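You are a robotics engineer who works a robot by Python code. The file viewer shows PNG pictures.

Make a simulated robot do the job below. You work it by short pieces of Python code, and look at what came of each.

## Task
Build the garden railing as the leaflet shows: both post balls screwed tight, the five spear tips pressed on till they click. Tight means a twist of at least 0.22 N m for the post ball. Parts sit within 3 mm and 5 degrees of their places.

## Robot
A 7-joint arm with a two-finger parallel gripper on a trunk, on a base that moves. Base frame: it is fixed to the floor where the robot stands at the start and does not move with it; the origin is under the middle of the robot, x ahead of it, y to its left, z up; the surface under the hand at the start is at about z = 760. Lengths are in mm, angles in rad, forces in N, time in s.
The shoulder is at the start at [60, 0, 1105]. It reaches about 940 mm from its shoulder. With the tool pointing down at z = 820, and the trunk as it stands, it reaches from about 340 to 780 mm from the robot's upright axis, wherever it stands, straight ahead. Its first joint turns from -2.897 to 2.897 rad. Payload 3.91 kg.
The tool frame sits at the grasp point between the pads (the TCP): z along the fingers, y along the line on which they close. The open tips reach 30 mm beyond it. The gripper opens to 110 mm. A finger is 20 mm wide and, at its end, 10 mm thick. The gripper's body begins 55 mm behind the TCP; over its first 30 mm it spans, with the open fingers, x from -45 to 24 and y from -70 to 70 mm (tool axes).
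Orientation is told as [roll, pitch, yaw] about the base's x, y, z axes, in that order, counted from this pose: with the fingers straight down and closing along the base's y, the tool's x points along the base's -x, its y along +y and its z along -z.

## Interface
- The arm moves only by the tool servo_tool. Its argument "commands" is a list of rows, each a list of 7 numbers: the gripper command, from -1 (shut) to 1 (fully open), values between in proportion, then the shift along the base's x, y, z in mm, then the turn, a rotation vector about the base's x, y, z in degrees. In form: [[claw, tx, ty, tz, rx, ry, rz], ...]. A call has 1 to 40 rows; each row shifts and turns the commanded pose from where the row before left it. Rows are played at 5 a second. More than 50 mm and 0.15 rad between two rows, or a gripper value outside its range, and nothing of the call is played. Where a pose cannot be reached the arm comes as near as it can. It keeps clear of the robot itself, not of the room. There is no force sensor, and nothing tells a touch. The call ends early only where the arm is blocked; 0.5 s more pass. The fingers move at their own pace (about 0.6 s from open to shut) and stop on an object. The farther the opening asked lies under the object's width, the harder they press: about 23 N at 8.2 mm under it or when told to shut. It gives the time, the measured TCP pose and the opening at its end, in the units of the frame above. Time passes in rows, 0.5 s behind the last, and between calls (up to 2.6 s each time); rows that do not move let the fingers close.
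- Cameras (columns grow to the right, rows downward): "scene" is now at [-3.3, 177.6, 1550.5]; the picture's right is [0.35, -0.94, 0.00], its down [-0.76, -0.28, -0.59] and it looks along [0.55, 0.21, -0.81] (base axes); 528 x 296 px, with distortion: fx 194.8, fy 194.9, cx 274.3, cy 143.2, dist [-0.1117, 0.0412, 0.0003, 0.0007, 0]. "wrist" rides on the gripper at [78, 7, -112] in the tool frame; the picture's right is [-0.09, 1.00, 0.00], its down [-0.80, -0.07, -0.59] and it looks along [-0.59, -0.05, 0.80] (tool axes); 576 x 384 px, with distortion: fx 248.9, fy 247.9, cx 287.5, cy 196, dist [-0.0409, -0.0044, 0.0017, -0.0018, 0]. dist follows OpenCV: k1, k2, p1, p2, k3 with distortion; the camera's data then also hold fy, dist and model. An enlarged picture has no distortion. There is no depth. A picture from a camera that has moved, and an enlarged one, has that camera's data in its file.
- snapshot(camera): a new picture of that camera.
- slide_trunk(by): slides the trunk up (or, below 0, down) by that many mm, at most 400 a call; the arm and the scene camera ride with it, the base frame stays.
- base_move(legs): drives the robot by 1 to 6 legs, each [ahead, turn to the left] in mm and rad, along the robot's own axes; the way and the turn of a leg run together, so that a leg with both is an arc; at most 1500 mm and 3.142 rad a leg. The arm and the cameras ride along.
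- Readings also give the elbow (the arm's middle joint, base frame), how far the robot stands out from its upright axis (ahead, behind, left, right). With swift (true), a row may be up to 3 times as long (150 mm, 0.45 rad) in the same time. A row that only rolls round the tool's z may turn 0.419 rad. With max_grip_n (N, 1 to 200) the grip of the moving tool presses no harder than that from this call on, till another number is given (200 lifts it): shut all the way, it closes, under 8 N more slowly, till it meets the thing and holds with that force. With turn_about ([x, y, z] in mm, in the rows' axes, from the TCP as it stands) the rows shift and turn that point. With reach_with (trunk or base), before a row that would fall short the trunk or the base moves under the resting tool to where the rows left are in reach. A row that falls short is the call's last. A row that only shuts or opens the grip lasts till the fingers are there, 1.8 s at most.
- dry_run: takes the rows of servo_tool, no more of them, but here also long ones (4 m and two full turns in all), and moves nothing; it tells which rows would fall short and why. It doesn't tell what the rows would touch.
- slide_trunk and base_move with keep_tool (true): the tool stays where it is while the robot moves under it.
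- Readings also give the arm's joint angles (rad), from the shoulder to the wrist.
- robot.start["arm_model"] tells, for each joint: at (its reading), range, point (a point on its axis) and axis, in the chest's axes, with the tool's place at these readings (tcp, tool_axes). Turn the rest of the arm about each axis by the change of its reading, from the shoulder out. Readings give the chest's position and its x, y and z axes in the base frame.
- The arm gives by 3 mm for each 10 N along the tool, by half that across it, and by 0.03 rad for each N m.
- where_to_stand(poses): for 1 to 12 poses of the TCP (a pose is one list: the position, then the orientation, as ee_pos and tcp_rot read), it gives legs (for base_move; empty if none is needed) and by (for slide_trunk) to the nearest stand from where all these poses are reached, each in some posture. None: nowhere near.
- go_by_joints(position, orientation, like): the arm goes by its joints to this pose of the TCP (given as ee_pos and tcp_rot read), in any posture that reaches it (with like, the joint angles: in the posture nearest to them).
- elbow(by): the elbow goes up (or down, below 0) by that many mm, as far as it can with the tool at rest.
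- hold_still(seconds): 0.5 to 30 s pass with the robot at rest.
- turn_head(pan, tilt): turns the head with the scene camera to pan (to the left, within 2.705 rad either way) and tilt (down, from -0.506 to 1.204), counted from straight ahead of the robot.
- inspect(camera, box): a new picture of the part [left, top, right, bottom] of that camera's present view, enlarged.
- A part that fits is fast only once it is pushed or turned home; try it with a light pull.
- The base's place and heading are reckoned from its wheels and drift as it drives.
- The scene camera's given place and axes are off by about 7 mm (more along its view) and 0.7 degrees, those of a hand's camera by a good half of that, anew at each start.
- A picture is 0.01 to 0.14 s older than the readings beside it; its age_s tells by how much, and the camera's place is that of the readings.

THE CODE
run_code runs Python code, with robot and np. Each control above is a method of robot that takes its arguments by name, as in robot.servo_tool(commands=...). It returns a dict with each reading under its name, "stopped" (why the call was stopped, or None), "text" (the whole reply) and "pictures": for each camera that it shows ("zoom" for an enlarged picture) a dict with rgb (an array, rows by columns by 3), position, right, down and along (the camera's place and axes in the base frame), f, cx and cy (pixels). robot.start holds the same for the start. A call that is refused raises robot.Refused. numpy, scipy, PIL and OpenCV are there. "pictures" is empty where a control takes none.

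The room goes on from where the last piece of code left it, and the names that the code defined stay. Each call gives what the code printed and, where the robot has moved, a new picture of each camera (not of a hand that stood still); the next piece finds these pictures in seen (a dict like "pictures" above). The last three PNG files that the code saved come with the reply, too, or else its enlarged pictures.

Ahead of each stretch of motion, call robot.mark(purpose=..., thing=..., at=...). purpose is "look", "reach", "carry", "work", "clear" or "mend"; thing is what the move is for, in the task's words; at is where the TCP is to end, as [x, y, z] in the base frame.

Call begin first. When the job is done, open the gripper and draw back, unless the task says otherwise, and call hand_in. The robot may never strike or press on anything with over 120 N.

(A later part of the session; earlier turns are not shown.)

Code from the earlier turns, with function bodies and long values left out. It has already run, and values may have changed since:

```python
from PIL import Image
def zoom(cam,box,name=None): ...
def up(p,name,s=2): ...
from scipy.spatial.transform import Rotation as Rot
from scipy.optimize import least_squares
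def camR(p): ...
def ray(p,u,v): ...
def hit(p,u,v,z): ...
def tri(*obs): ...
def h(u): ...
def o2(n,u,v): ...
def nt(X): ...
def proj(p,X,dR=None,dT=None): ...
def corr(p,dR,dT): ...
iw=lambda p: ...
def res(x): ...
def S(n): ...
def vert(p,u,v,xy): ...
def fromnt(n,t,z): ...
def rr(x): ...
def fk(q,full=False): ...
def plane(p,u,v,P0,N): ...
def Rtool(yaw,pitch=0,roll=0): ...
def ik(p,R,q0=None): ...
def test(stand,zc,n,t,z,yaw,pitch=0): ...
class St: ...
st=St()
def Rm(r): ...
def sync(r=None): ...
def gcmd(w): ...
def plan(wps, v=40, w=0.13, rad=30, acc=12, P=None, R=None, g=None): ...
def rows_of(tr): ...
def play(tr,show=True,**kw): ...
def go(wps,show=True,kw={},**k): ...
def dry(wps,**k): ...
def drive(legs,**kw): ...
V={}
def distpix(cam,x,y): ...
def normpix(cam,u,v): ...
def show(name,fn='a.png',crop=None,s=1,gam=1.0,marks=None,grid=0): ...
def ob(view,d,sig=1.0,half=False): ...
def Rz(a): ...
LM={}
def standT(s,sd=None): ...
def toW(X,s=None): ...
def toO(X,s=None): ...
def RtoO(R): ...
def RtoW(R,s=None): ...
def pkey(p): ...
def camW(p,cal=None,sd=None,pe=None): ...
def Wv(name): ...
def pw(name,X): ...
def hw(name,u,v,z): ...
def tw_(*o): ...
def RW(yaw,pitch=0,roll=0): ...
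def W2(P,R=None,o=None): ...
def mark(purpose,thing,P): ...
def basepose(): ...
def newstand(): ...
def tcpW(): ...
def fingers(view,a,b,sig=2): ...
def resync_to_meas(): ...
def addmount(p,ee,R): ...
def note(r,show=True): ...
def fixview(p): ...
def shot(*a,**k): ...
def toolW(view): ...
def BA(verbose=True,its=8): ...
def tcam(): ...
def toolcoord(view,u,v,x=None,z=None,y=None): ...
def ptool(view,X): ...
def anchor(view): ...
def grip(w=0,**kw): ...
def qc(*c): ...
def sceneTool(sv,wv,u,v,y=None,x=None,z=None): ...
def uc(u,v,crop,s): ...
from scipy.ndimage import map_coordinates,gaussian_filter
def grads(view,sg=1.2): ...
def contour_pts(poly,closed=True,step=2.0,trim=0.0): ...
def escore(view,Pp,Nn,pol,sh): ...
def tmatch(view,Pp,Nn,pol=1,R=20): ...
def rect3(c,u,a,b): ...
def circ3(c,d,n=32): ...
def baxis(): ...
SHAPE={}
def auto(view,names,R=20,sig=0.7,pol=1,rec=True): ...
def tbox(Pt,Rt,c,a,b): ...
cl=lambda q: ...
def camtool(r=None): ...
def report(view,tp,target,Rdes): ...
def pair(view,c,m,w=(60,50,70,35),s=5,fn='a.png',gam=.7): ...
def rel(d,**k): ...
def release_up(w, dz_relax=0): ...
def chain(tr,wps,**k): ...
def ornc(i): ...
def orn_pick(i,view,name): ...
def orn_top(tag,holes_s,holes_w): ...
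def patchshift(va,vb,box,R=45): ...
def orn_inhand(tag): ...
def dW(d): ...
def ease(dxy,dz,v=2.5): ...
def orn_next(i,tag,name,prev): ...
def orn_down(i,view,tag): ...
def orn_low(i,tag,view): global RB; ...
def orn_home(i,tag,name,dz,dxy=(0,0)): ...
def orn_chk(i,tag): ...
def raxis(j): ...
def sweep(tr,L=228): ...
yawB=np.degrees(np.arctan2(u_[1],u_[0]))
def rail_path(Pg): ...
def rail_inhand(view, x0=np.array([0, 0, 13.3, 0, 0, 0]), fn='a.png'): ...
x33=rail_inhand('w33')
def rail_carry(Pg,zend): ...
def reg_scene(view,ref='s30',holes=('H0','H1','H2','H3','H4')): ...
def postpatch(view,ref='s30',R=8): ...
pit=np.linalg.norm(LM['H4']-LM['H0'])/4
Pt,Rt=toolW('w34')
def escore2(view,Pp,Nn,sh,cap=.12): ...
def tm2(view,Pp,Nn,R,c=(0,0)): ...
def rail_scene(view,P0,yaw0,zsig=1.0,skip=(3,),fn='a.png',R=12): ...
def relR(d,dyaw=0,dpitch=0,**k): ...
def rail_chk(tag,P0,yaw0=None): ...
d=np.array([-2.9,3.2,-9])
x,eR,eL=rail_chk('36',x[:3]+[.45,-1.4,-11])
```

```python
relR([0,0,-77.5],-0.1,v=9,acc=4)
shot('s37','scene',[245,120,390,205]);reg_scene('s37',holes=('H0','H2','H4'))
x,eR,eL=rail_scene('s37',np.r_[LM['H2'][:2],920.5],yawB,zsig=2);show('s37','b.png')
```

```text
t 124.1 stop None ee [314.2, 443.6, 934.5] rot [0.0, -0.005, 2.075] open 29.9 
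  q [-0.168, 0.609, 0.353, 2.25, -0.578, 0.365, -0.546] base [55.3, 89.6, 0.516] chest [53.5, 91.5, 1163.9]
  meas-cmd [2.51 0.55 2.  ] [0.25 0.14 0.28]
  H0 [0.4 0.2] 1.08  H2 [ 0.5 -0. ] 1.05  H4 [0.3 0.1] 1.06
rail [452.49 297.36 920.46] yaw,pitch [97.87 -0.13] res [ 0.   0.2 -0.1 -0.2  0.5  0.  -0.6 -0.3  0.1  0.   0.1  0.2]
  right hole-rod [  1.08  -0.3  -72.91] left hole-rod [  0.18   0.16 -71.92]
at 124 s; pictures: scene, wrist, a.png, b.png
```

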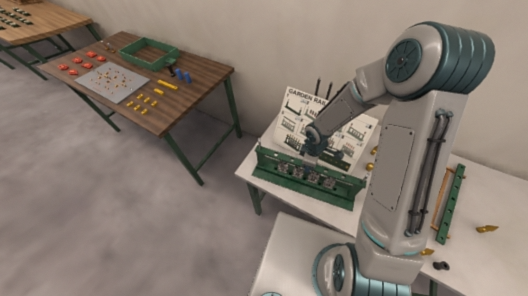

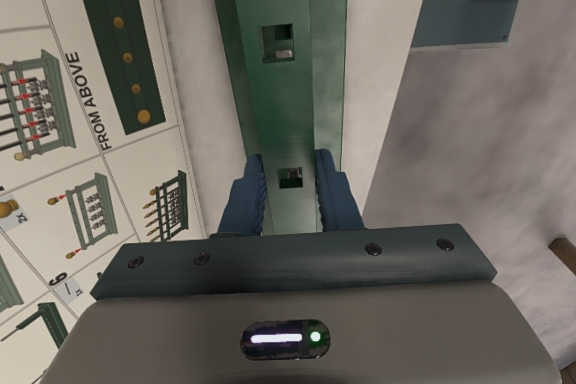

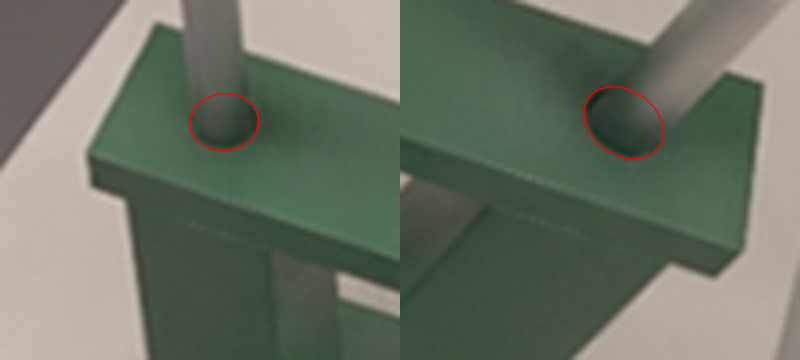

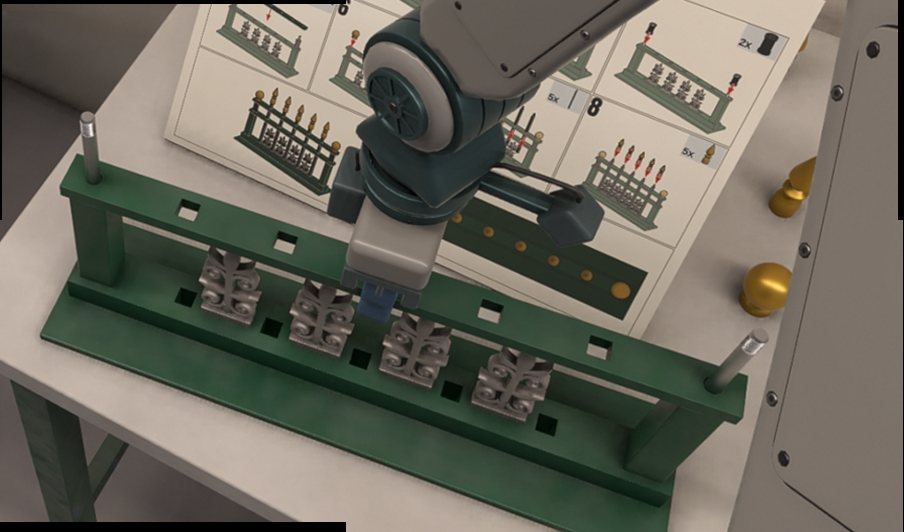

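```python
shot('w37','wrist',[215,0,365,235],sc=4);x37=rail_inhand('w37',x33,fn=None)
Pt,Rt=toolW('w37');print(Pt+Rt@x37[:3],LM['H2'])
m=[pw('w37',cl(SHAPE['H1'](LM['H1'])))]
shot('w37b','wrist',[230,10,326,74]);show('w37b','a.png',s=1.5,gam=.7,marks=[pw('w37b',cl(SHAPE['H1'](LM['H1'])))])
```

```text
rail in hand [ 0.46 -0.01 13.47] [-0.01 -0.11 -0.08] res [-1.3  0.6 -1.7  0.1  3.5  0.7  1.7  2.2 -1.6  1.   2.7 -4.1]
[452.56 297.9  920.6 ] [452.07 297.69 792.71]
at 124 s; pictures: a.png
```

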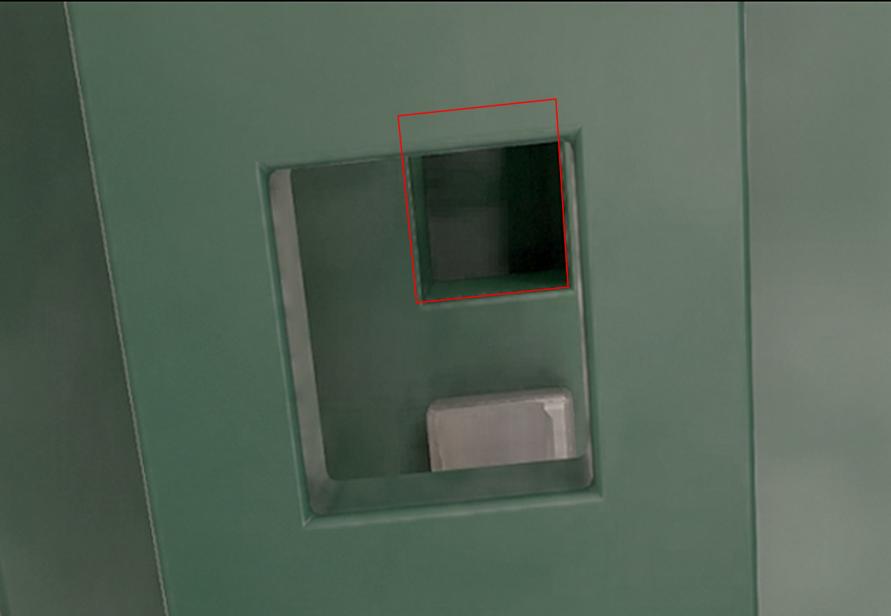

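```python
ob('w37b',{'H1':pw('w37b',LM['H1'])+[2,1]},1.0);BA(False,4);anchor_P,_=toolW('w37')
def bearing(P):
    p_,a_=basepose();s_=p_+60*np.array([np.cos(a_),np.sin(a_)]);d=np.array(P[:2])-s_;return float(np.degrees(np.arctan2(d[1],d[0])))
mark('clear','first rail',LM['H2']+[0,0,260])
p0=st.P+dW([-.7,0,2.0]);tr=[(p0,st.R,-1.0),(p0,st.R,-1.0),(p0,st.R,gcmd(46)),(p0,st.R,gcmd(46))]
off=toW(st.P)+[0,0,2]-anchor_P;print('cmd-true',off)
Ps=LM['sp2'];Rs=RW(-8)
tr=chain(tr,[W2(toW(p0)+[0,0,130]),W2([560,40,1075],RW(35)),W2(Ps+[-10,0,170],Rs,42),W2(Ps+[0,0,50],Rs)],rad=50,acc=15)
tr=chain(tr,[W2(Ps+[0,0,42],Rs)],v=4,acc=4)
tx=robot.dry_run(commands=rows_of(tr))['text'];print(len(tr),tx)
if 'every row' in tx:
    play(tr[:9],False);mark('reach','spacer',Ps-[0,0,5]);play(tr[9:])
    shot('w38','wrist',[240,100,336,190]);show('w38','a.png',marks=[pw('w38',cl(circ3(LM['sp2'],26))),pw('w38',cl(circ3(LM['sp2'],12)))],gam=.7)
```

```text
cmd-true [-2.85  1.53  0.43]
29 every row is in reach
t 130.9 stop None ee [757.2, 260.2, 846.3] rot [-0.003, -0.002, 0.231] open 42.0 
  q [0.318, 1.251, 0.019, 1.018, -0.026, 0.871, -0.003] base [55.3, 89.6, 0.516] chest [53.5, 91.6, 1163.7]
  meas-cmd [ 2.84 -1.34  0.09] [-0.14 -0.15  0.15]
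at 131 s; pictures: scene, wrist, a.png
```

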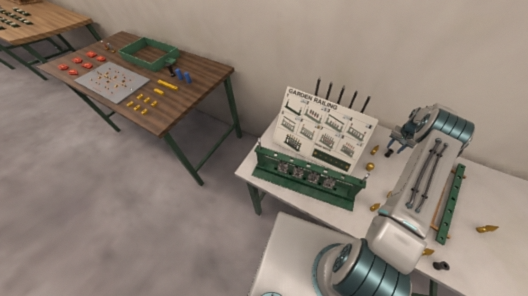

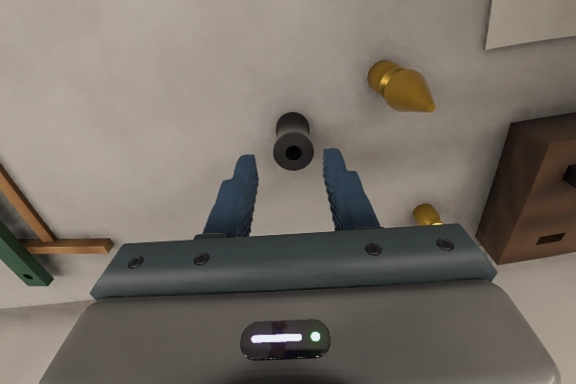

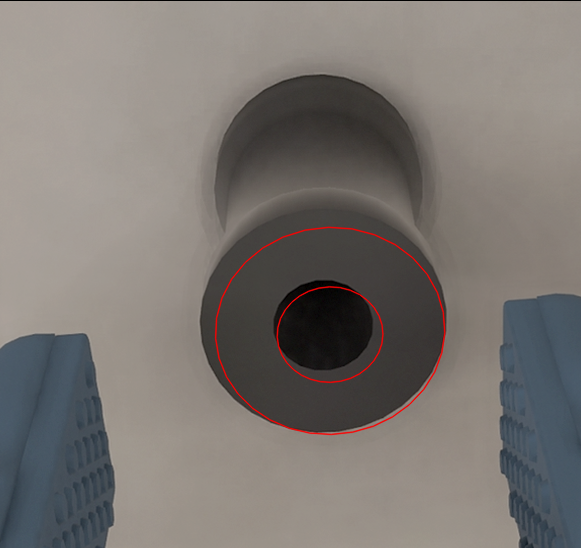

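```python
def fitcirc(view,projf,c,ds,pol=0,R=15,arc=None):
    best=None
    for d in ds:
        Pp,Nn=contour_pts(projf(view,circ3(c,d,48)))
        sh,s=tmatch(view,Pp,Nn,pol,R)
        if best is None or s>best[0]: best=(s,d,projf(view,np.array(c,float))+sh)
    return best
b=fitcirc('w38',pw,LM['sp2'],np.arange(10.6,12,.2),1);print(b)
ob('w38',dict(sp2=b[2]),.7);BA(False);Pt,Rt=anchor('w38');print(Pt,LM['sp2'],Rt.T@(LM['sp2']-Pt))
print('outer',fitcirc('w38',pw,LM['sp2'],np.arange(27,29,.25),0,3))
print('bottom',vert(Wv('w38'),319,74,LM['sp2']-13.9*np.array([np.cos(np.radians(-8)),np.sin(np.radians(-8)),0])))
Pg=LM['sp2']-[0,0,5]
tr=plan([W2(Pg,Rs,38)],v=18,acc=8);tr.append((tr[-1][0],tr[-1][1],-1.0));r=play(tr)
shot('w39','wrist',[240,110,336,238]);show('w39','a.png',gam=.7,s=.8)
```

```text
(np.float64(0.967461264943333), np.float64(11.399999999999997), array([322.74, 325.72]))
[799.99 -31.97 845.16] [797.31 -28.9  804.41] [ 3.14  2.77 40.73]
outer (np.float64(0.9083889541401088), np.float64(27.75), array([322.65, 325.64]))
bottom (array([783.76, -25.74, 759.64]), np.float64(1.2387954090996656))
t 132.6 stop None ee [752.4, 263.2, 801.1] rot [0.004, 0.003, 0.229] open 26.4 
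  q [0.316, 1.339, 0.023, 0.974, -0.023, 0.834, -0.005] base [55.3, 89.6, 0.516] chest [53.5, 91.7, 1163.7]
  meas-cmd [-1.49  1.96  1.69] [0.18 0.22 0.04]
at 133 s; pictures: scene, wrist, a.png
```

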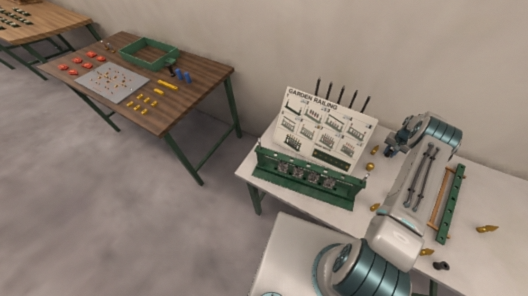

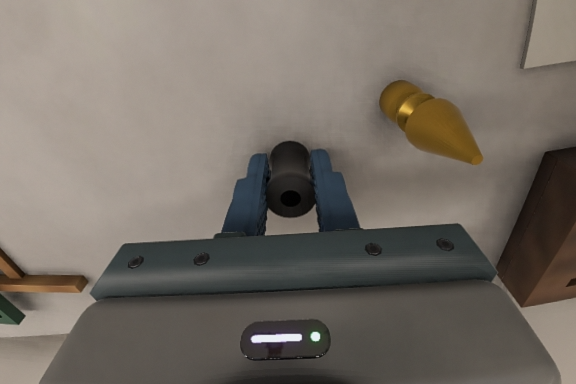

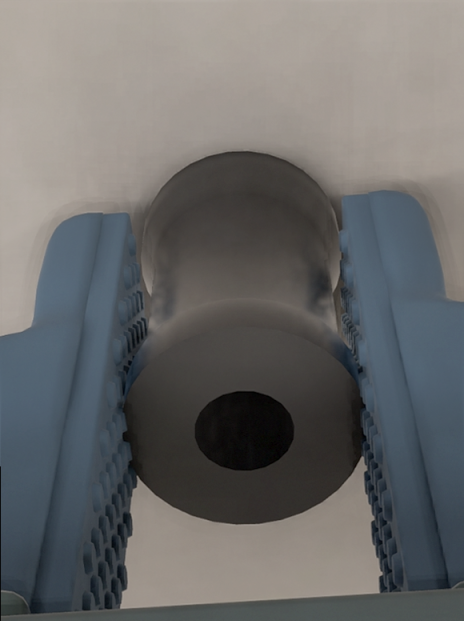

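```python
def arc_pts(view,projf,c,d,a0,a1,n=40):
    a=np.radians(np.linspace(a0,a1,n));Q=projf(view,np.array(c)+np.c_[np.cos(a),np.sin(a),0*a]*d/2);T=np.gradient(Q,axis=0);N=np.c_[T[:,1],-T[:,0]];N/=np.linalg.norm(N,axis=1)[:,None]
    N*=np.sign(((Q-projf(view,np.array(c,float)))*N).sum(1))[:,None];return Q,N
def spacer_inhand(view,z0=-4.3,Hs=44,fn='b.png'):
    c=np.array([0,0,z0]);b=fitcirc(view,ptool,c,[11.4],1,40);c=toolcoord(view,*b[2],z=z0)
    Q,N=arc_pts(view,ptool,c+[0,0,Hs],27.75,-65,65);sh,s=tmatch(view,Q,N,1,10);bt=toolcoord(view,*(ptool(view,c+[0,0,Hs])+sh),z=z0+Hs)
    print('spacer top',c,'bottom',bt,round(s,2))
    if fn: show(view,fn,gam=.7,s=.6,marks=[ptool(view,cl(circ3(c,11.4))),ptool(view,cl(circ3(c,27.75))),Q+sh])
    return c,bt
spT,spB=spacer_inhand('w39',fn=None)
RL=RW(57);tgt=LM['rodL']
mark('carry','spacer',np.r_[tgt[:2],960])
Pe=tgt-RL@spB
tr=plan([W2(Pg+[0,0,20])],v=12,acc=6)
tr=chain(tr,[W2(Pg+[-30,0,170]),W2([570,40,1085],RW(5)),W2([450,420,1085],RL),W2(Pe+[0,0,45],RL),W2(Pe+[0,0,14],RL)],rad=45,acc=14)
tr=chain(tr,[W2(Pe+[0,0,5],RL)],v=3,acc=3)
tx=robot.dry_run(commands=rows_of(tr))['text'];print(len(tr),tx)
if 'every row' in tx:
    play(tr)
    shot('w40','wrist',[232,60,344,238]);spT,spB=spacer_inhand('w40',fn=None)
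    show('w40','a.png',gam=.7,s=.8,marks=[pw('w40',cl(circ3(np.r_[tgt[:2],920.5],10)))])
    shot('s40','scene',[222,120,310,200]);show('s40','b.png',s=1.5)
```

```text
spacer top [-1.55 -0.01 -4.3 ] bottom [-0.86 -0.02 39.7 ] 0.98
31 every row is in reach
t 139.1 stop None ee [210.5, 625.7, 1039.1] rot [0.006, 0.001, 1.361] open 26.4 
  q [-0.51, 0.618, 0.45, 1.765, -0.339, 0.836, 0.276] base [55.3, 89.6, 0.516] chest [53.3, 92.0, 1162.9]
  meas-cmd [-2.39  1.14  1.52] [ 0.02  0.35 -0.1 ]
spacer top [-1.53 -0.   -4.3 ] bottom [-0.91 -0.02 39.7 ] 1.19
at 139 s; pictures: scene, wrist, a.png, b.png
```

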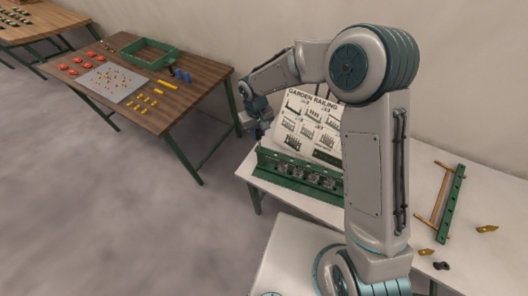

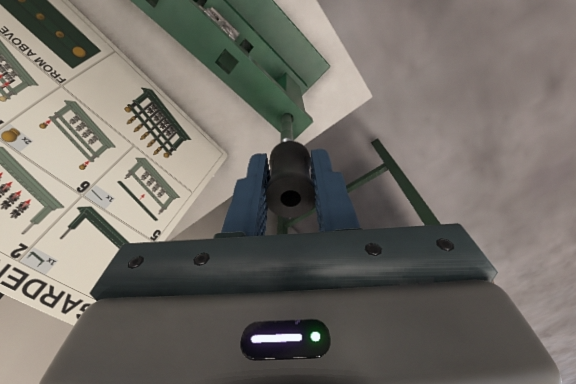

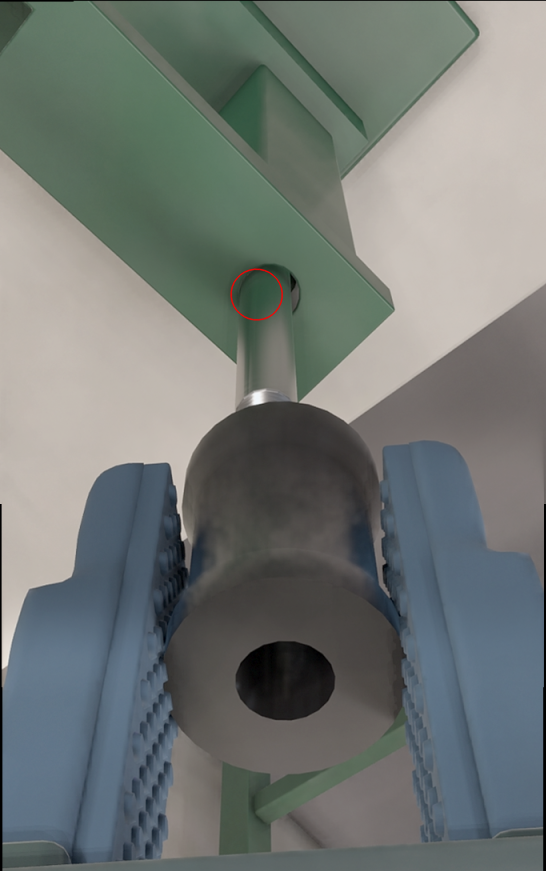

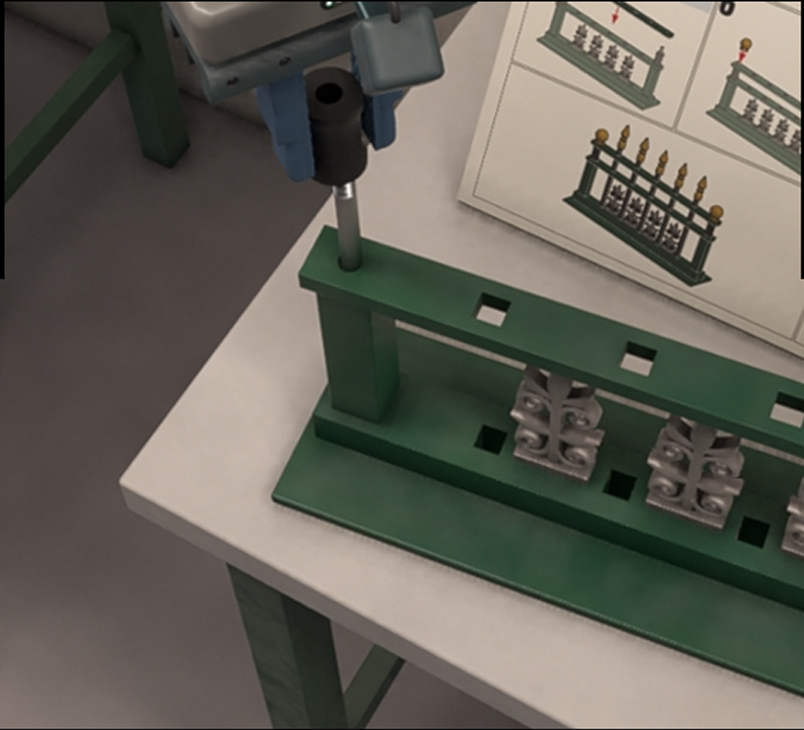

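```python
def sil_pts(view,xy,z0,z1,d,projf=pw,cam=None):
    o=camW(V[view])[1] if cam is None else cam;e=np.array(xy[:2])-o[:2];L=np.linalg.norm(e);e/=L;s_=np.array([-e[1],e[0]]);a=np.arcsin(d/2/L);Ps=[];Ns=[]
    for sg in(-1,1):
        b=np.array(xy[:2])+d/2*(sg*s_*np.cos(a)-e*np.sin(a));P_,N_=contour_pts(projf(view,[np.r_[b,z0],np.r_[b,z1]]),False,1.5);c=projf(view,np.r_[xy[:2],(z0+z1)/2]);N_=N_*np.sign((P_.mean(0)-c)@N_[0]);Ps.append(P_);Ns.append(N_)
    return np.vstack(Ps),np.vstack(Ns)
def neararc(view,c,d,half=70):
    o=camW(V[view])[1];a=np.degrees(np.arctan2(o[1]-c[1],o[0]-c[0]));return arc_pts(view,pw,c,d,a-half,a+half)
def rod_wrist(view,k,zb,ztop,fn='a.png',R=22):
    c=np.r_[LM[k][:2],zb];P1,N1=sil_pts(view,c,zb+4,ztop,10);P2,N2=neararc(view,c,11)
    sh,s=tm2(view,np.vstack([P1,P2,P2]),np.vstack([N1,N2,N2]),R);Pt,Rt=toolW(view)
    X=hw(view,*(pw(view,c)+sh),zb);print(' rod shift',sh,round(s,2),'seen-pred',X-c)
    q=pw(view,c);show(view,fn,crop=(q[0]-130,q[1]-90,q[0]+130,q[1]+200),s=2,gam=.7,marks=[P1[:len(P1)//2]+sh,P1[len(P1)//2:]+sh,P2+sh])
    return c-X
dP=rod_wrist('w40','rodL',920.5,965)
Pt,Rt=toolW('w40');print('bore - rod (wrist)',Pt+dP+Rt@spB-LM['rodL'],'tilt',np.degrees(Rot.from_matrix(Rt@RL.T).as_rotvec()))
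auto('s40',['H4','H3','H2'],R=6,sig=.5);BA(False,4)
Pt,Rt=toolW('w40');Pt=Pt+dP
P1,N1=sil_pts('s40',LM['rodL'],925,975,10);sh1,_=tm2('s40',P1,N1,3)
ct=Pt+Rt@spT;b=fitcirc('s40',pw,ct,[11.4],1,5);print('scene: rod shift',sh1,'spacer top shift',b[2]-pw('s40',ct), hw('s40',*b[2],ct[2])-ct)
```

```text
rod shift [11.9 -3.7] 1.26 seen-pred [-1.82  0.69  0.  ]
bore - rod (wrist) [-0.47  2.39  6.71] tilt [ 0.27  0.37 -0.1 ]
  H4 [-0. -0.] 1.06  H3 [0.2 0.1] 1.02  H2 [0.7 0.1] 1.02
scene: rod shift [-1.2 -3.2] spacer top shift [-1.3  1.1] [-1.12  0.23  0.  ]
at 139 s; pictures: a.png
```

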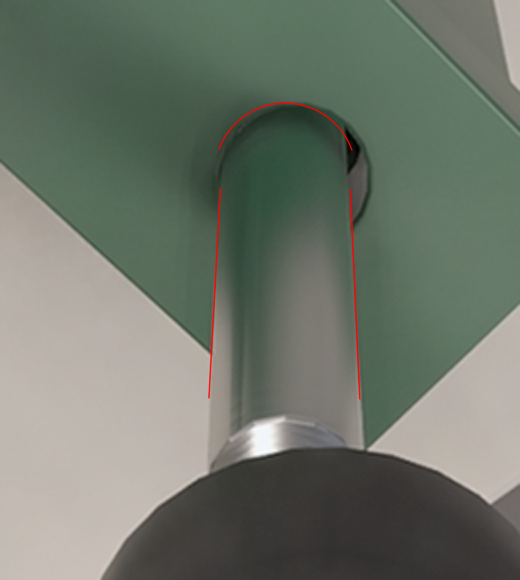

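```python
sc_=[(escore2('w30',*neararc('w30',LM['rodR']-[0,0,b_],10.2,60),np.zeros((1,2)))[0],b_) for b_ in np.arange(9,17,.25)];print(sorted(sc_)[::-1][:5])
BAND=max(sc_)[1]
c=LM['rodL']-[0,0,BAND];P2,N2=neararc('w40',c,10.2,60);sh,s=tm2('w40',P2,N2,8,(12,-4));print(sh,s,hw('w40',*(pw('w40',c)+sh),c[2])-c)
q=pw('w40',c);a=show('w40',None,crop=(q[0]-70,q[1]-80,q[0]+90,q[1]+30),s=3,marks=[P2+sh]);q=pw('w30',LM['rodR']);b=show('w30',None,crop=(int(q[0])-80,int(q[1])-55,int(q[0])+80,int(q[1])+55),s=3,marks=[neararc('w30',LM['rodR']-[0,0,BAND],10.2,60)[0]])
Image.fromarray(np.hstack([a[:327],b[:327]])).save('a.png')
```

```text
[(np.float64(1.4268837410430382), np.float64(15.25)), (np.float64(1.4182110016383587), np.float64(15.5)), (np.float64(1.3986256625593128), np.float64(15.0)), (np.float64(1.3813560983594833), np.float64(15.75)), (np.float64(1.3310330430764605), np.float64(14.75))]
[13.1  0.3] 1.6783025020885085 [-1.27  1.05  0.  ]
at 139 s; pictures: a.png
```

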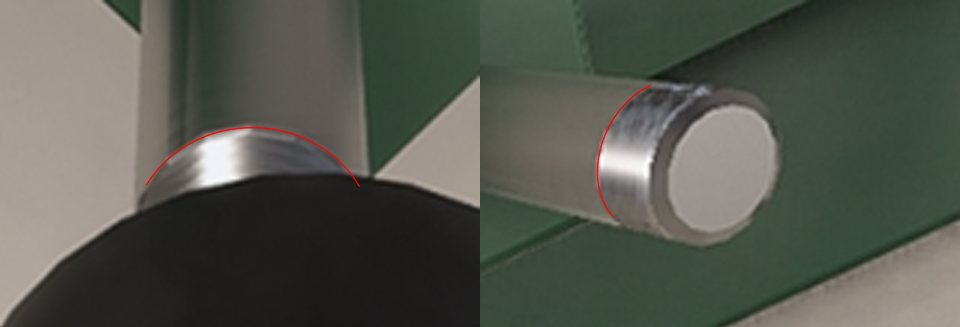

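```python
def rod_band(view,k,R=24,c0=(0,0)):
    c=LM[k]-[0,0,BAND];P1,N1=sil_pts(view,c,c[2]-40,c[2]-3,10);P2,N2=neararc(view,c,10.2,60)
    sh,s=tm2(view,np.vstack([P1,P2,P2,P2]),np.vstack([N1,N2,N2,N2]),R,c0);X=hw(view,*(pw(view,c)+sh),c[2]);print(' band shift',sh,round(s,2),'seen-pred',X-c);return c-X,P2+sh
ease([0.75,-1.9],-14,v=3)
shot('w41','wrist',[240,80,336,238]);spT2,spB2=spacer_inhand('w41',fn=None)
dP=rod_wrist('w41','rodL',920.5,955,fn=None);Pt,Rt=toolW('w41');print('bore - rod',Pt+dP+Rt@spB2-LM['rodL']);show('w41','a.png',s=.6,gam=.7)
```

```text
t 141.0 stop None ee [212.5, 625.1, 1025.1] rot [0.006, 0.001, 1.36] open 26.4 
  q [-0.513, 0.639, 0.438, 1.778, -0.351, 0.803, 0.283] base [55.3, 89.6, 0.516] chest [53.3, 92.0, 1162.9]
  meas-cmd [-1.78  2.05  1.52] [ 0.02  0.35 -0.16]
spacer top [-1.53  0.01 -4.3 ] bottom [-0.9  -0.03 39.7 ] 1.1
 rod shift [14.9 -7.1] 1.23 seen-pred [-2.41  0.52  0.  ]
bore - rod [ 0.29  0.47 -8.36]
at 141 s; pictures: scene, wrist, a.png
```

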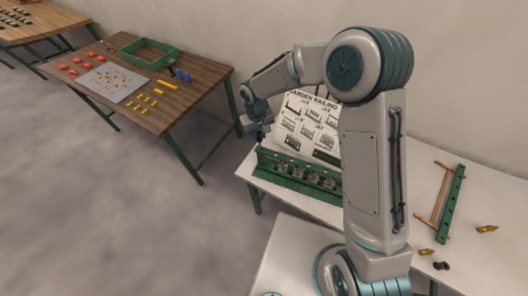

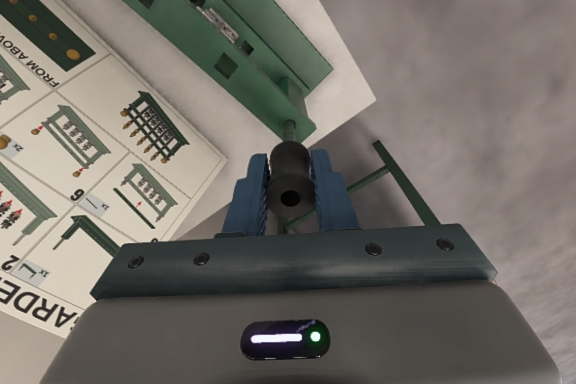

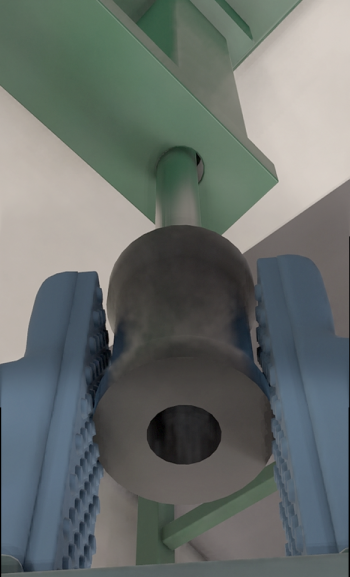

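```python
r=rel([0,0,-65.5],v=10,acc=5)
shot('w42','wrist',[240,110,336,238]);spacer_inhand('w42',fn='b.png');Pt,Rt=toolW('w42');print('bottom z',(Pt+Rt@spB)[2])
if abs((Pt+Rt@spB)[2]-920.5)<2.5:
    P0=toW(st.P);mark('clear','spacer',P0+[0,0,100]);Ps=LM['sp1'];Rs=RW(-50)
    tr=chain(release_up(42,1.5),[W2(P0+[0,0,110]),W2([490,150,1075],RW(12)),W2([440,-150,1020],RW(-35)),W2(Ps+[0,0,120],Rs),W2(Ps+[0,0,50],Rs)],rad=45,acc=15)
    tr=chain(tr,[W2(Ps+[0,0,42],Rs)],v=4,acc=4)
    tx=robot.dry_run(commands=rows_of(tr))['text'];print(len(tr),tx)
    if 'every row' in tx:
        robot.mark(purpose='reach',thing='second spacer',at=[float(x) for x in toO(Ps-[0,0,5])]);play(tr)
        shot('w43','wrist',[240,100,336,190]);b=fitcirc('w43',pw,LM['sp1'],[11.4],1,30);print(b);show('w43','a.png',marks=[b[2]],gam=.7,s=.7)
```

```text
t 142.8 stop None ee [211.9, 625.8, 961.5] rot [0.008, 0.0, 1.362] open 26.3 
  q [-0.557, 0.749, 0.379, 1.792, -0.405, 0.679, 0.323] base [55.3, 89.6, 0.516] chest [53.7, 91.6, 1164.4]
  meas-cmd [-2.38  2.75  3.42] [ 0.09  0.45 -0.04]
spacer top [ 0.43 -0.98 -4.3 ] bottom [-1.03  0.07 39.7 ] 0.57
bottom z 922.4779209954073
32 every row is in reach
t 149.6 stop None ee [459.8, -146.4, 847.5] rot [0.008, -0.004, -0.5] open 42.2 
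  q [1.105, 0.867, -0.077, 2.007, 0.248, 0.274, -0.372] base [55.3, 89.6, 0.516] chest [54.1, 91.8, 1162.6]
  meas-cmd [-2.36  0.04  1.11] [ 0.29 -0.42  0.27]
(np.float64(1.0003475065891865), 11.4, array([306.01, 353.28]))
at 150 s; pictures: scene, wrist, b.png, a.png
```

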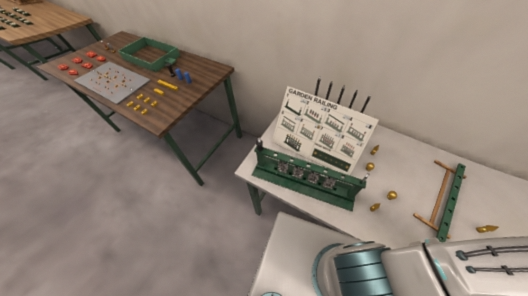

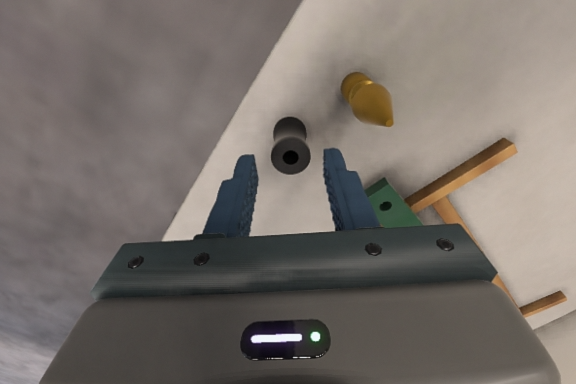

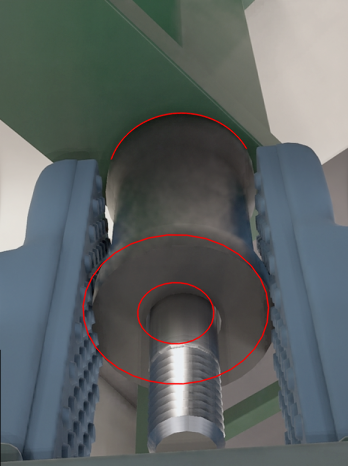

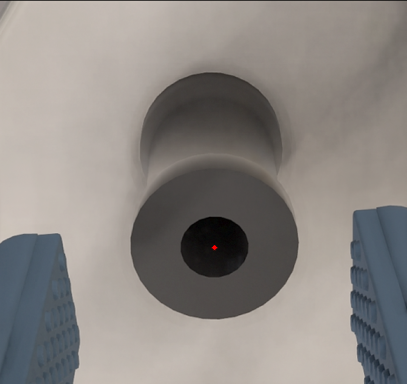

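```python
ob('w43',dict(sp1=b[2]),.7);BA(False);Pt,Rt=anchor('w43');print(Rt.T@(LM['sp1']-Pt))
Pg=LM['sp1']-[0,0,5]
tr=plan([W2(Pg,Rs,38)],v=18,acc=8);tr.append((tr[-1][0],tr[-1][1],-1.0));r=play(tr)
shot('w44','wrist',[240,110,336,238]);spT,spB=spacer_inhand('w44',fn=None)
RR=RW(5);tgt=LM['rodR'];mark('carry','second spacer',np.r_[tgt[:2],960]);Pe=tgt-RR@spB
tr=plan([W2(Pg+[0,0,20])],v=12,acc=6)
tr=chain(tr,[W2(Pg+[10,0,150]),W2([470,-40,1080],RW(-10)),W2(Pe+[0,0,47],RR),W2(Pe+[0,0,14],RR)],rad=40,acc=14)
tr=chain(tr,[W2(Pe+[0,0,5],RR)],v=3,acc=3)
tx=robot.dry_run(commands=rows_of(tr))['text'];print(len(tr),tx)
if 'every row' in tx and 25<r['opening']<29:
    play(tr)
    shot('w45','wrist',[240,60,336,238]);spT,spB=spacer_inhand('w45',fn=None)
    dP=rod_wrist('w45','rodR',920.5,965,fn=None);dP2,m=rod_band('w45','rodR');Pt,Rt=toolW('w45')
    print('bore - rod',Pt+dP+Rt@spB-LM['rodR'],Pt+dP2+Rt@spB-LM['rodR'],np.degrees(Rot.from_matrix(Rt@RR.T).as_rotvec()));show('w45','a.png',gam=.7,s=.7,marks=[m])
```

```text
[-1.57  0.54 43.47]
t 151.5 stop None ee [464.4, -144.2, 799.8] rot [-0.008, -0.001, -0.51] open 26.2 
  q [1.096, 0.991, -0.072, 1.95, 0.258, 0.209, -0.358] base [55.3, 89.6, 0.516] chest [54.0, 91.9, 1162.6]
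  meas-cmd [1.93 2.68 0.43] [-0.43  0.17 -0.31]
spacer top [-0.57 -0.12 -4.3 ] bottom [ 0.5   0.13 39.7 ] 1.01
23 every row is in reach
t 156.4 stop None ee [416.0, 261.5, 1037.4] rot [-0.002, 0.006, 0.456] open 26.2 
  q [0.222, 0.244, 0.138, 2.358, -0.072, 0.546, 0.04] base [55.3, 89.6, 0.516] chest [54.1, 92.2, 1162.5]
  meas-cmd [-0.04  4.08 -0.24] [-0.25  0.26  0.04]
spacer top [-0.59 -0.11 -4.3 ] bottom [ 0.46  0.12 39.7 ] 1.21
 rod shift [  7.2 -10. ] 1.53 seen-pred [-1.56  1.12  0.  ]
 band shift [7.1 1.7] 1.36 seen-pred [0.23 0.88 0.  ]
bore - rod [1.63 2.51 4.65] [-0.16  2.74  4.65] [-0.19  0.15 -0.05]
at 156 s; pictures: scene, wrist, a.png
```

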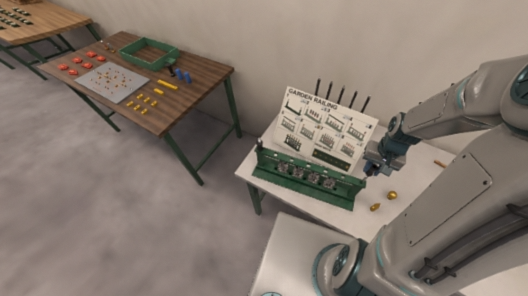

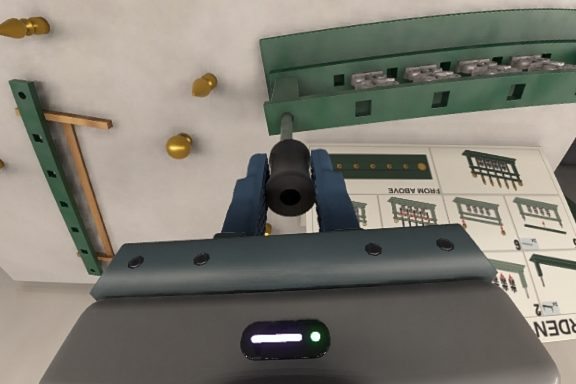

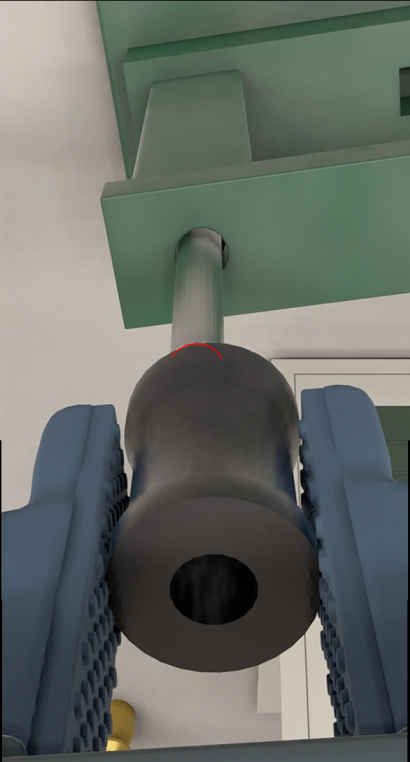

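```python
shot('w45b','wrist',[250,25,470,110],sc=5);m=auto('w45b',['H0','H1','H2'],R=14,sig=.7)
P1,N1=sil_pts('w45',LM['rodR'],925,965,10);BA(False,4);Pt,Rt=toolW('w45');print('bore - rod',Pt+Rt@spB-LM['rodR'])
P1,N1=sil_pts('w45',LM['rodR'],925,965,10);g=np.arange(-6,6,.2);s=escore2('w45',P1,N1,np.c_[g,0*g]);print('rod side shift px',g[s.argmax()])
show('w45b','a.png',marks=m,gam=.8)
shot('s45','scene',[330,140,418,200]);auto('s45',['H0'],R=6,sig=.5);BA(False,4);Pt,Rt=toolW('w45')
P1,N1=sil_pts('s45',LM['rodR'],925,975,10);show('s45','b.png',s=2,gam=.7,marks=[P1[:len(P1)//2],P1[len(P1)//2:],pw('s45',Pt+circ3(spB,27.75)@Rt.T)])
```

```text
H0 [ 3.9 -3. ] 0.99  H1 [ 4.3 -3.7] 0.85  H2 [ 5.  -5.7] 0.68
bore - rod [0.65 2.71 4.74]
rod side shift px 0.6000000000000059
  H0 [ 0.1 -0.2] 1.09
at 156 s; pictures: a.png, b.png
```

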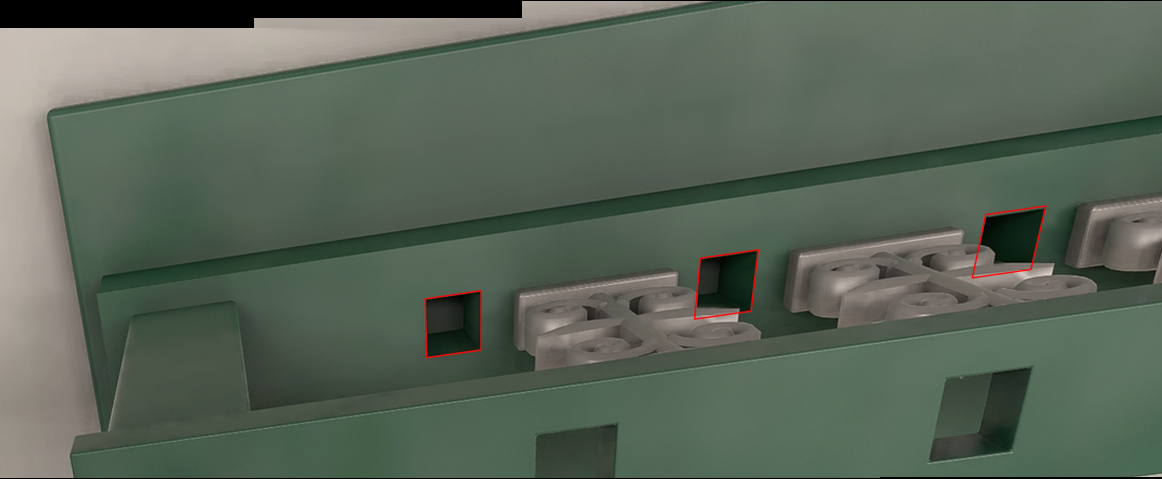

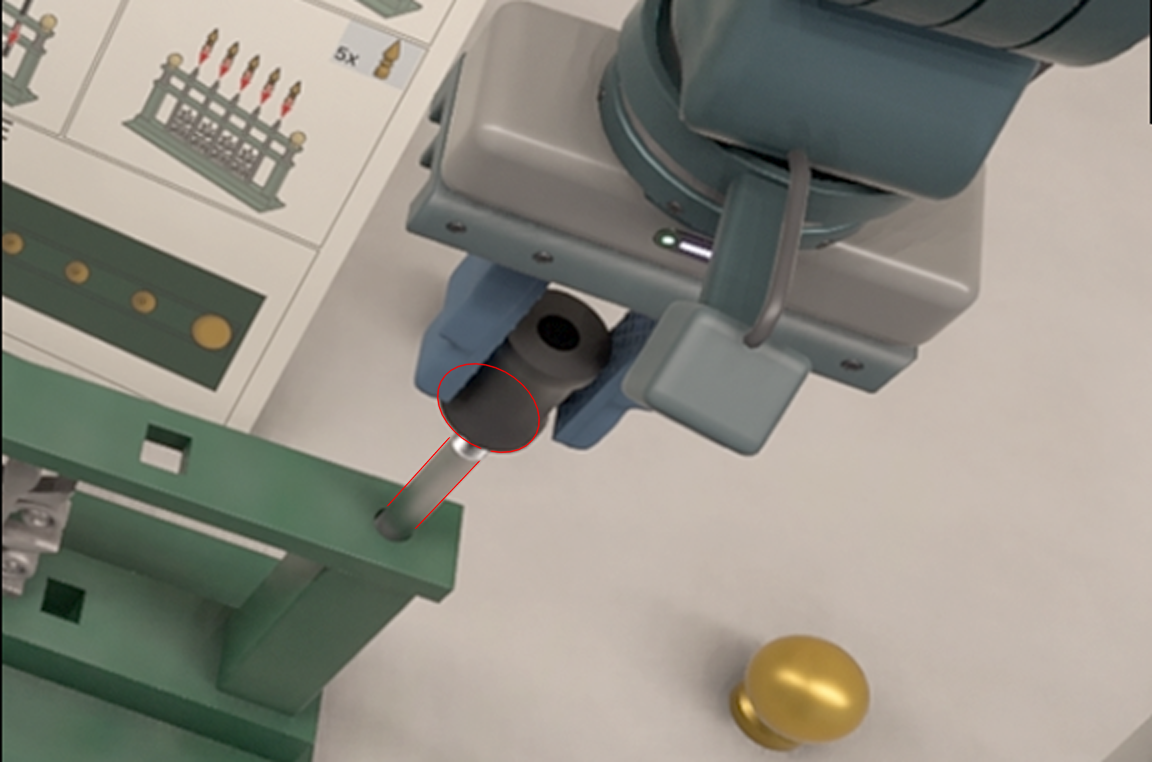

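```python
ease([-0.6,-2.4],-12,v=3)
shot('w46','wrist',[240,80,336,238]);spT2,spB2=spacer_inhand('w46',fn=None)
dP=rod_wrist('w46','rodR',920.5,955,fn=None);Pt,Rt=toolW('w46');print('bore - rod',Pt+dP+Rt@spB2-LM['rodR']);show('w46','a.png',s=.5,gam=.7)
```

```text
t 158.1 stop None ee [415.8, 257.1, 1027.0] rot [-0.003, 0.004, 0.456] open 26.2 
  q [0.229, 0.269, 0.133, 2.368, -0.075, 0.51, 0.031] base [55.3, 89.6, 0.516] chest [54.9, 92.1, 1162.9]
  meas-cmd [-0.54  2.13  1.36] [-0.26  0.13  0.04]
spacer top [-0.61 -0.09 -4.3 ] bottom [ 0.42  0.1  39.7 ] 1.15
 rod shift [ -6.3 -11.5] 1.33 seen-pred [-1.75 -0.95  0.  ]
bore - rod [ 0.96 -0.96 -7.38]
at 158 s; pictures: scene, wrist, a.png
```

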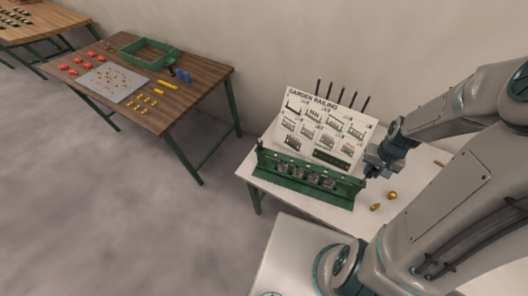

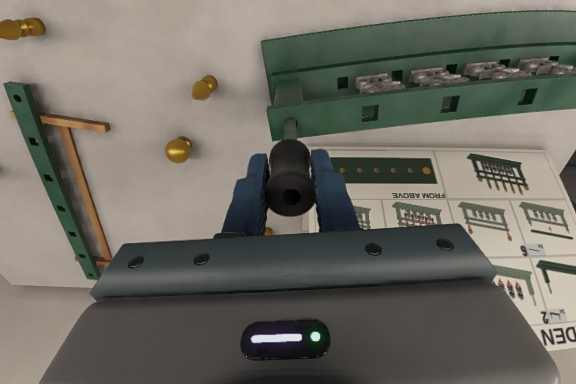

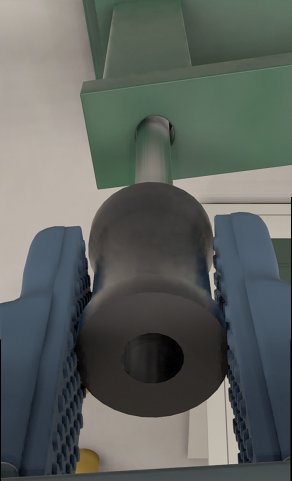

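```python
tr=plan([(st.P+dW([-.1,.6,-10]),),(st.P+dW([-.1,.6,-66.5]),)],v=10,acc=5);r=play(tr)
shot('w47','wrist',[240,110,336,238]);spacer_inhand('w47',fn=None);Pt,Rt=toolW('w47');print('bottom z',(Pt+Rt@spB)[2]);show('w47','b.png',s=.5,gam=.7)
if abs((Pt+Rt@spB)[2]-920.5)<2.5:
    P0=toW(st.P);mark('clear','second spacer',P0+[0,0,100]);Pc=LM['r2s2'];ur=raxis(2);Rr2=RW(np.degrees(np.arctan2(ur[1],ur[0])))
    tr=chain(release_up(41,1.5),[W2(P0+[0,0,105]),W2([560,-80,1050]),W2(Pc+[0,0,130],Rr2),W2(Pc+[0,0,56],Rr2)],rad=45,acc=15)
    tr=chain(tr,[W2(Pc+[0,0,50],Rr2)],v=4,acc=4)
    tx=robot.dry_run(commands=rows_of(tr))['text'];print(len(tr),tx)
    if 'every row' in tx:
        robot.mark(purpose='reach',thing='second rail',at=[float(x) for x in toO(Pc+[0,0,13])]);play(tr)
        shot('w48','wrist',[215,0,365,235],sc=4)
        ks=['r2s1','r2s2','r2s3'];c=[contour_pts(pw('w48',SHAPE[k](LM[k])),trim=.1) for k in ks[:2]];sh,_=tm2('w48',np.vstack([a for a,b in c]),np.vstack([b for a,b in c]),25);m=[]
        for k,cc in zip(ks,c):
            s_,_=tm2('w48',*cc,4,sh);ob('w48',{k:pw('w48',LM[k])+s_},.7);m.append(pw('w48',cl(SHAPE[k](LM[k])))+s_);print(k,s_)
        show('w48','a.png',marks=m,s=.7)
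```

```text
t 159.8 stop None ee [416.5, 257.3, 961.6] rot [-0.002, -0.002, 0.456] open 26.2 
  q [0.176, 0.449, 0.082, 2.391, -0.129, 0.305, 0.084] base [55.3, 89.6, 0.516] chest [54.7, 91.7, 1163.0]
  meas-cmd [0.47 1.81 2.46] [-0.05 -0.15  0.04]
spacer top [ 1.9   1.76 -4.3 ] bottom [ 0.63  0.44 39.7 ] 0.36
bottom z 920.1424542012846
23 every row is in reach
t 164.7 stop None ee [770.5, -67.6, 834.1] rot [-0.009, 0.007, 0.172] open 41.3 
  q [0.794, 1.361, -0.007, 0.806, -0.003, 0.976, -0.447] base [55.3, 89.6, 0.516] chest [53.2, 91.5, 1162.8]
  meas-cmd [ 3.13  3.05 -1.13] [-0.58  0.31 -0.11]
r2s1 [10.1  1.2]
r2s2 [ 6.3 -2. ]
at 165 s; pictures: scene, wrist, b.png, a.png
```

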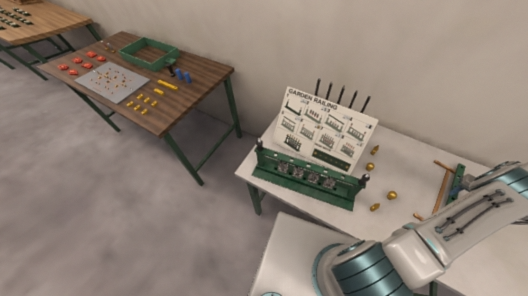

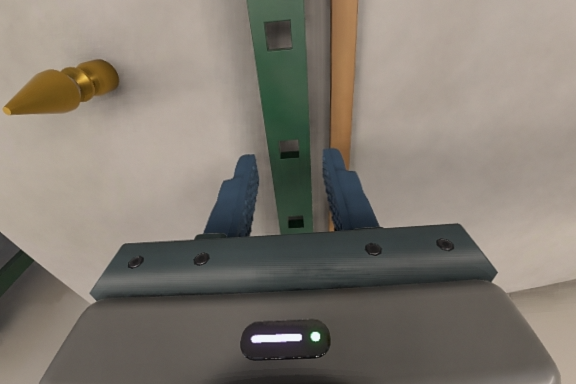

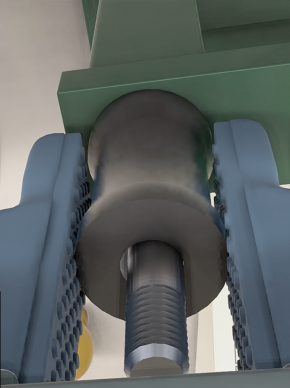

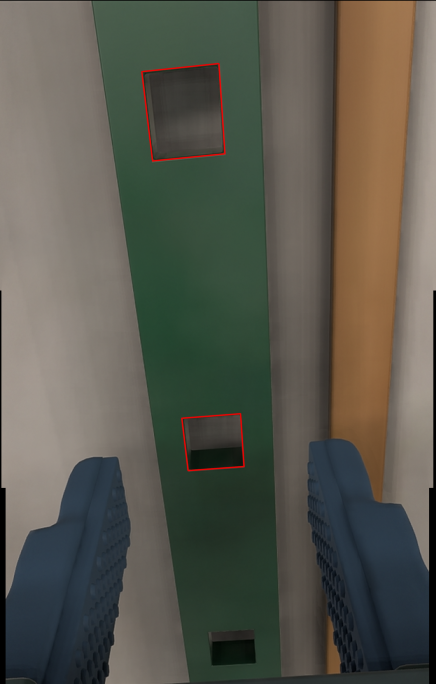

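```python
BA(False);Pt,Rt=toolW('w48');print(Rt.T@(LM['r2s2']-Pt),np.degrees(Rot.from_matrix(Rt@Rr2.T).as_rotvec()))
Rc=st.R.copy();anchor('w48');st.R=Rot.from_matrix([Rc,st.R]).mean().as_matrix()
Pg=LM['r2s2']+[0,0,13.3]
tr=plan([W2(Pg,Rr2,41)],v=15,acc=8);tr.append((tr[-1][0],tr[-1][1],-1.0));r=play(tr)
if 28.5<r['opening']<31:
    mark('carry','second rail',LM['H2']+[0,0,197]);u_=baxis();yawB=np.degrees(np.arctan2(u_[1],u_[0]));RB=RW(yawB);H=LM['H2']
    tr=plan([W2(Pg+[0,0,25])],v=12,acc=6)
    tr=chain(tr,[W2(Pg+[-15,15,170]),W2([585,-150,1095],RW(16)),W2([H[0],H[1]-30,1090],RB),W2([H[0],H[1],1034],RB)],rad=50,acc=10,v=36,w=.11)
    tr=chain(tr,[W2([H[0],H[1],1025],RB)],v=3,acc=3)
    print(len(tr),sweep(tr));tx=robot.dry_run(commands=rows_of(tr[:40]))['text'];print(tx)
    if 'every row' in tx:
        play(tr);shot('w49','wrist',[215,0,365,235],sc=4);x49=rail_inhand('w49',fn='b.png');Pt,Rt=toolW('w49');print(Pt+Rt@x49[:3])
        shot('s49','scene',[245,120,390,205]);reg_scene('s49');x,eR,eL=rail_scene('s49',Pt+Rt@x49[:3],yawB,zsig=1.2)
```

```text
[ 2.15 -0.4  49.18] [-0.34  0.37  0.06]
t 166.4 stop None ee [765.9, -68.6, 798.0] rot [-0.002, -0.002, 0.175] open 29.9 
  q [0.801, 1.429, -0.002, 0.771, 0.0, 0.939, -0.456] base [55.3, 89.6, 0.516] chest [53.1, 91.6, 1162.9]
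  meas-cmd [-1.55  1.88 -0.29] [-0.09 -0.13  0.06]
36 [431. 432. 432. 432. 430. 421. 407. 394. 382. 372. 363. 350. 334. 315. 276. 234. 186. 134.  83.  48.  53.  71.  90.  78.  74.  73.  74.  74.  70.
  57.  41.  24.  15.  12.   9.   6.]
every row is in reach
t 174.0 stop None ee [312.8, 442.8, 1025.9] rot [0.001, 0.001, 2.072] open 29.9 
  q [0.03, 0.405, 0.585, 2.236, -0.393, 0.6, -0.705] base [55.3, 89.6, 0.516] chest [55.0, 92.2, 1163.0]
  meas-cmd [-1.18  1.07  0.9 ] [-0.08  0.02 -0.16]
rail in hand [-1.48 -0.04 13.43] [ 0.01 -0.11 -0.04] res [-0.7  0.3 -1.9  0.3  3.9  0.2  1.9  0.2 -0.6  0.4  0.  -0.3]
[ 451.83  299.49 1011.22]
  H0 [-0.   0.1] 1.1  H1 [ 0.1 -0. ] 1.0  H2 [ 0.2 -0.1] 1.04  H3 [-0.  -0.1] 1.04  H4 [-0. -0.] 1.07
rail [ 450.31  300.04 1011.33] yaw,pitch [97.72 -0.08] res [ 0.1  0.  -0.1 -0.  -0.1  0.   0.1 -0.1  0.  -0.  -0.   0.1]
  right hole-rod [-1.56  2.1  18.28] left hole-rod [-1.19  2.55 18.89]
at 174 s; pictures: scene, wrist, b.png, a.png
```

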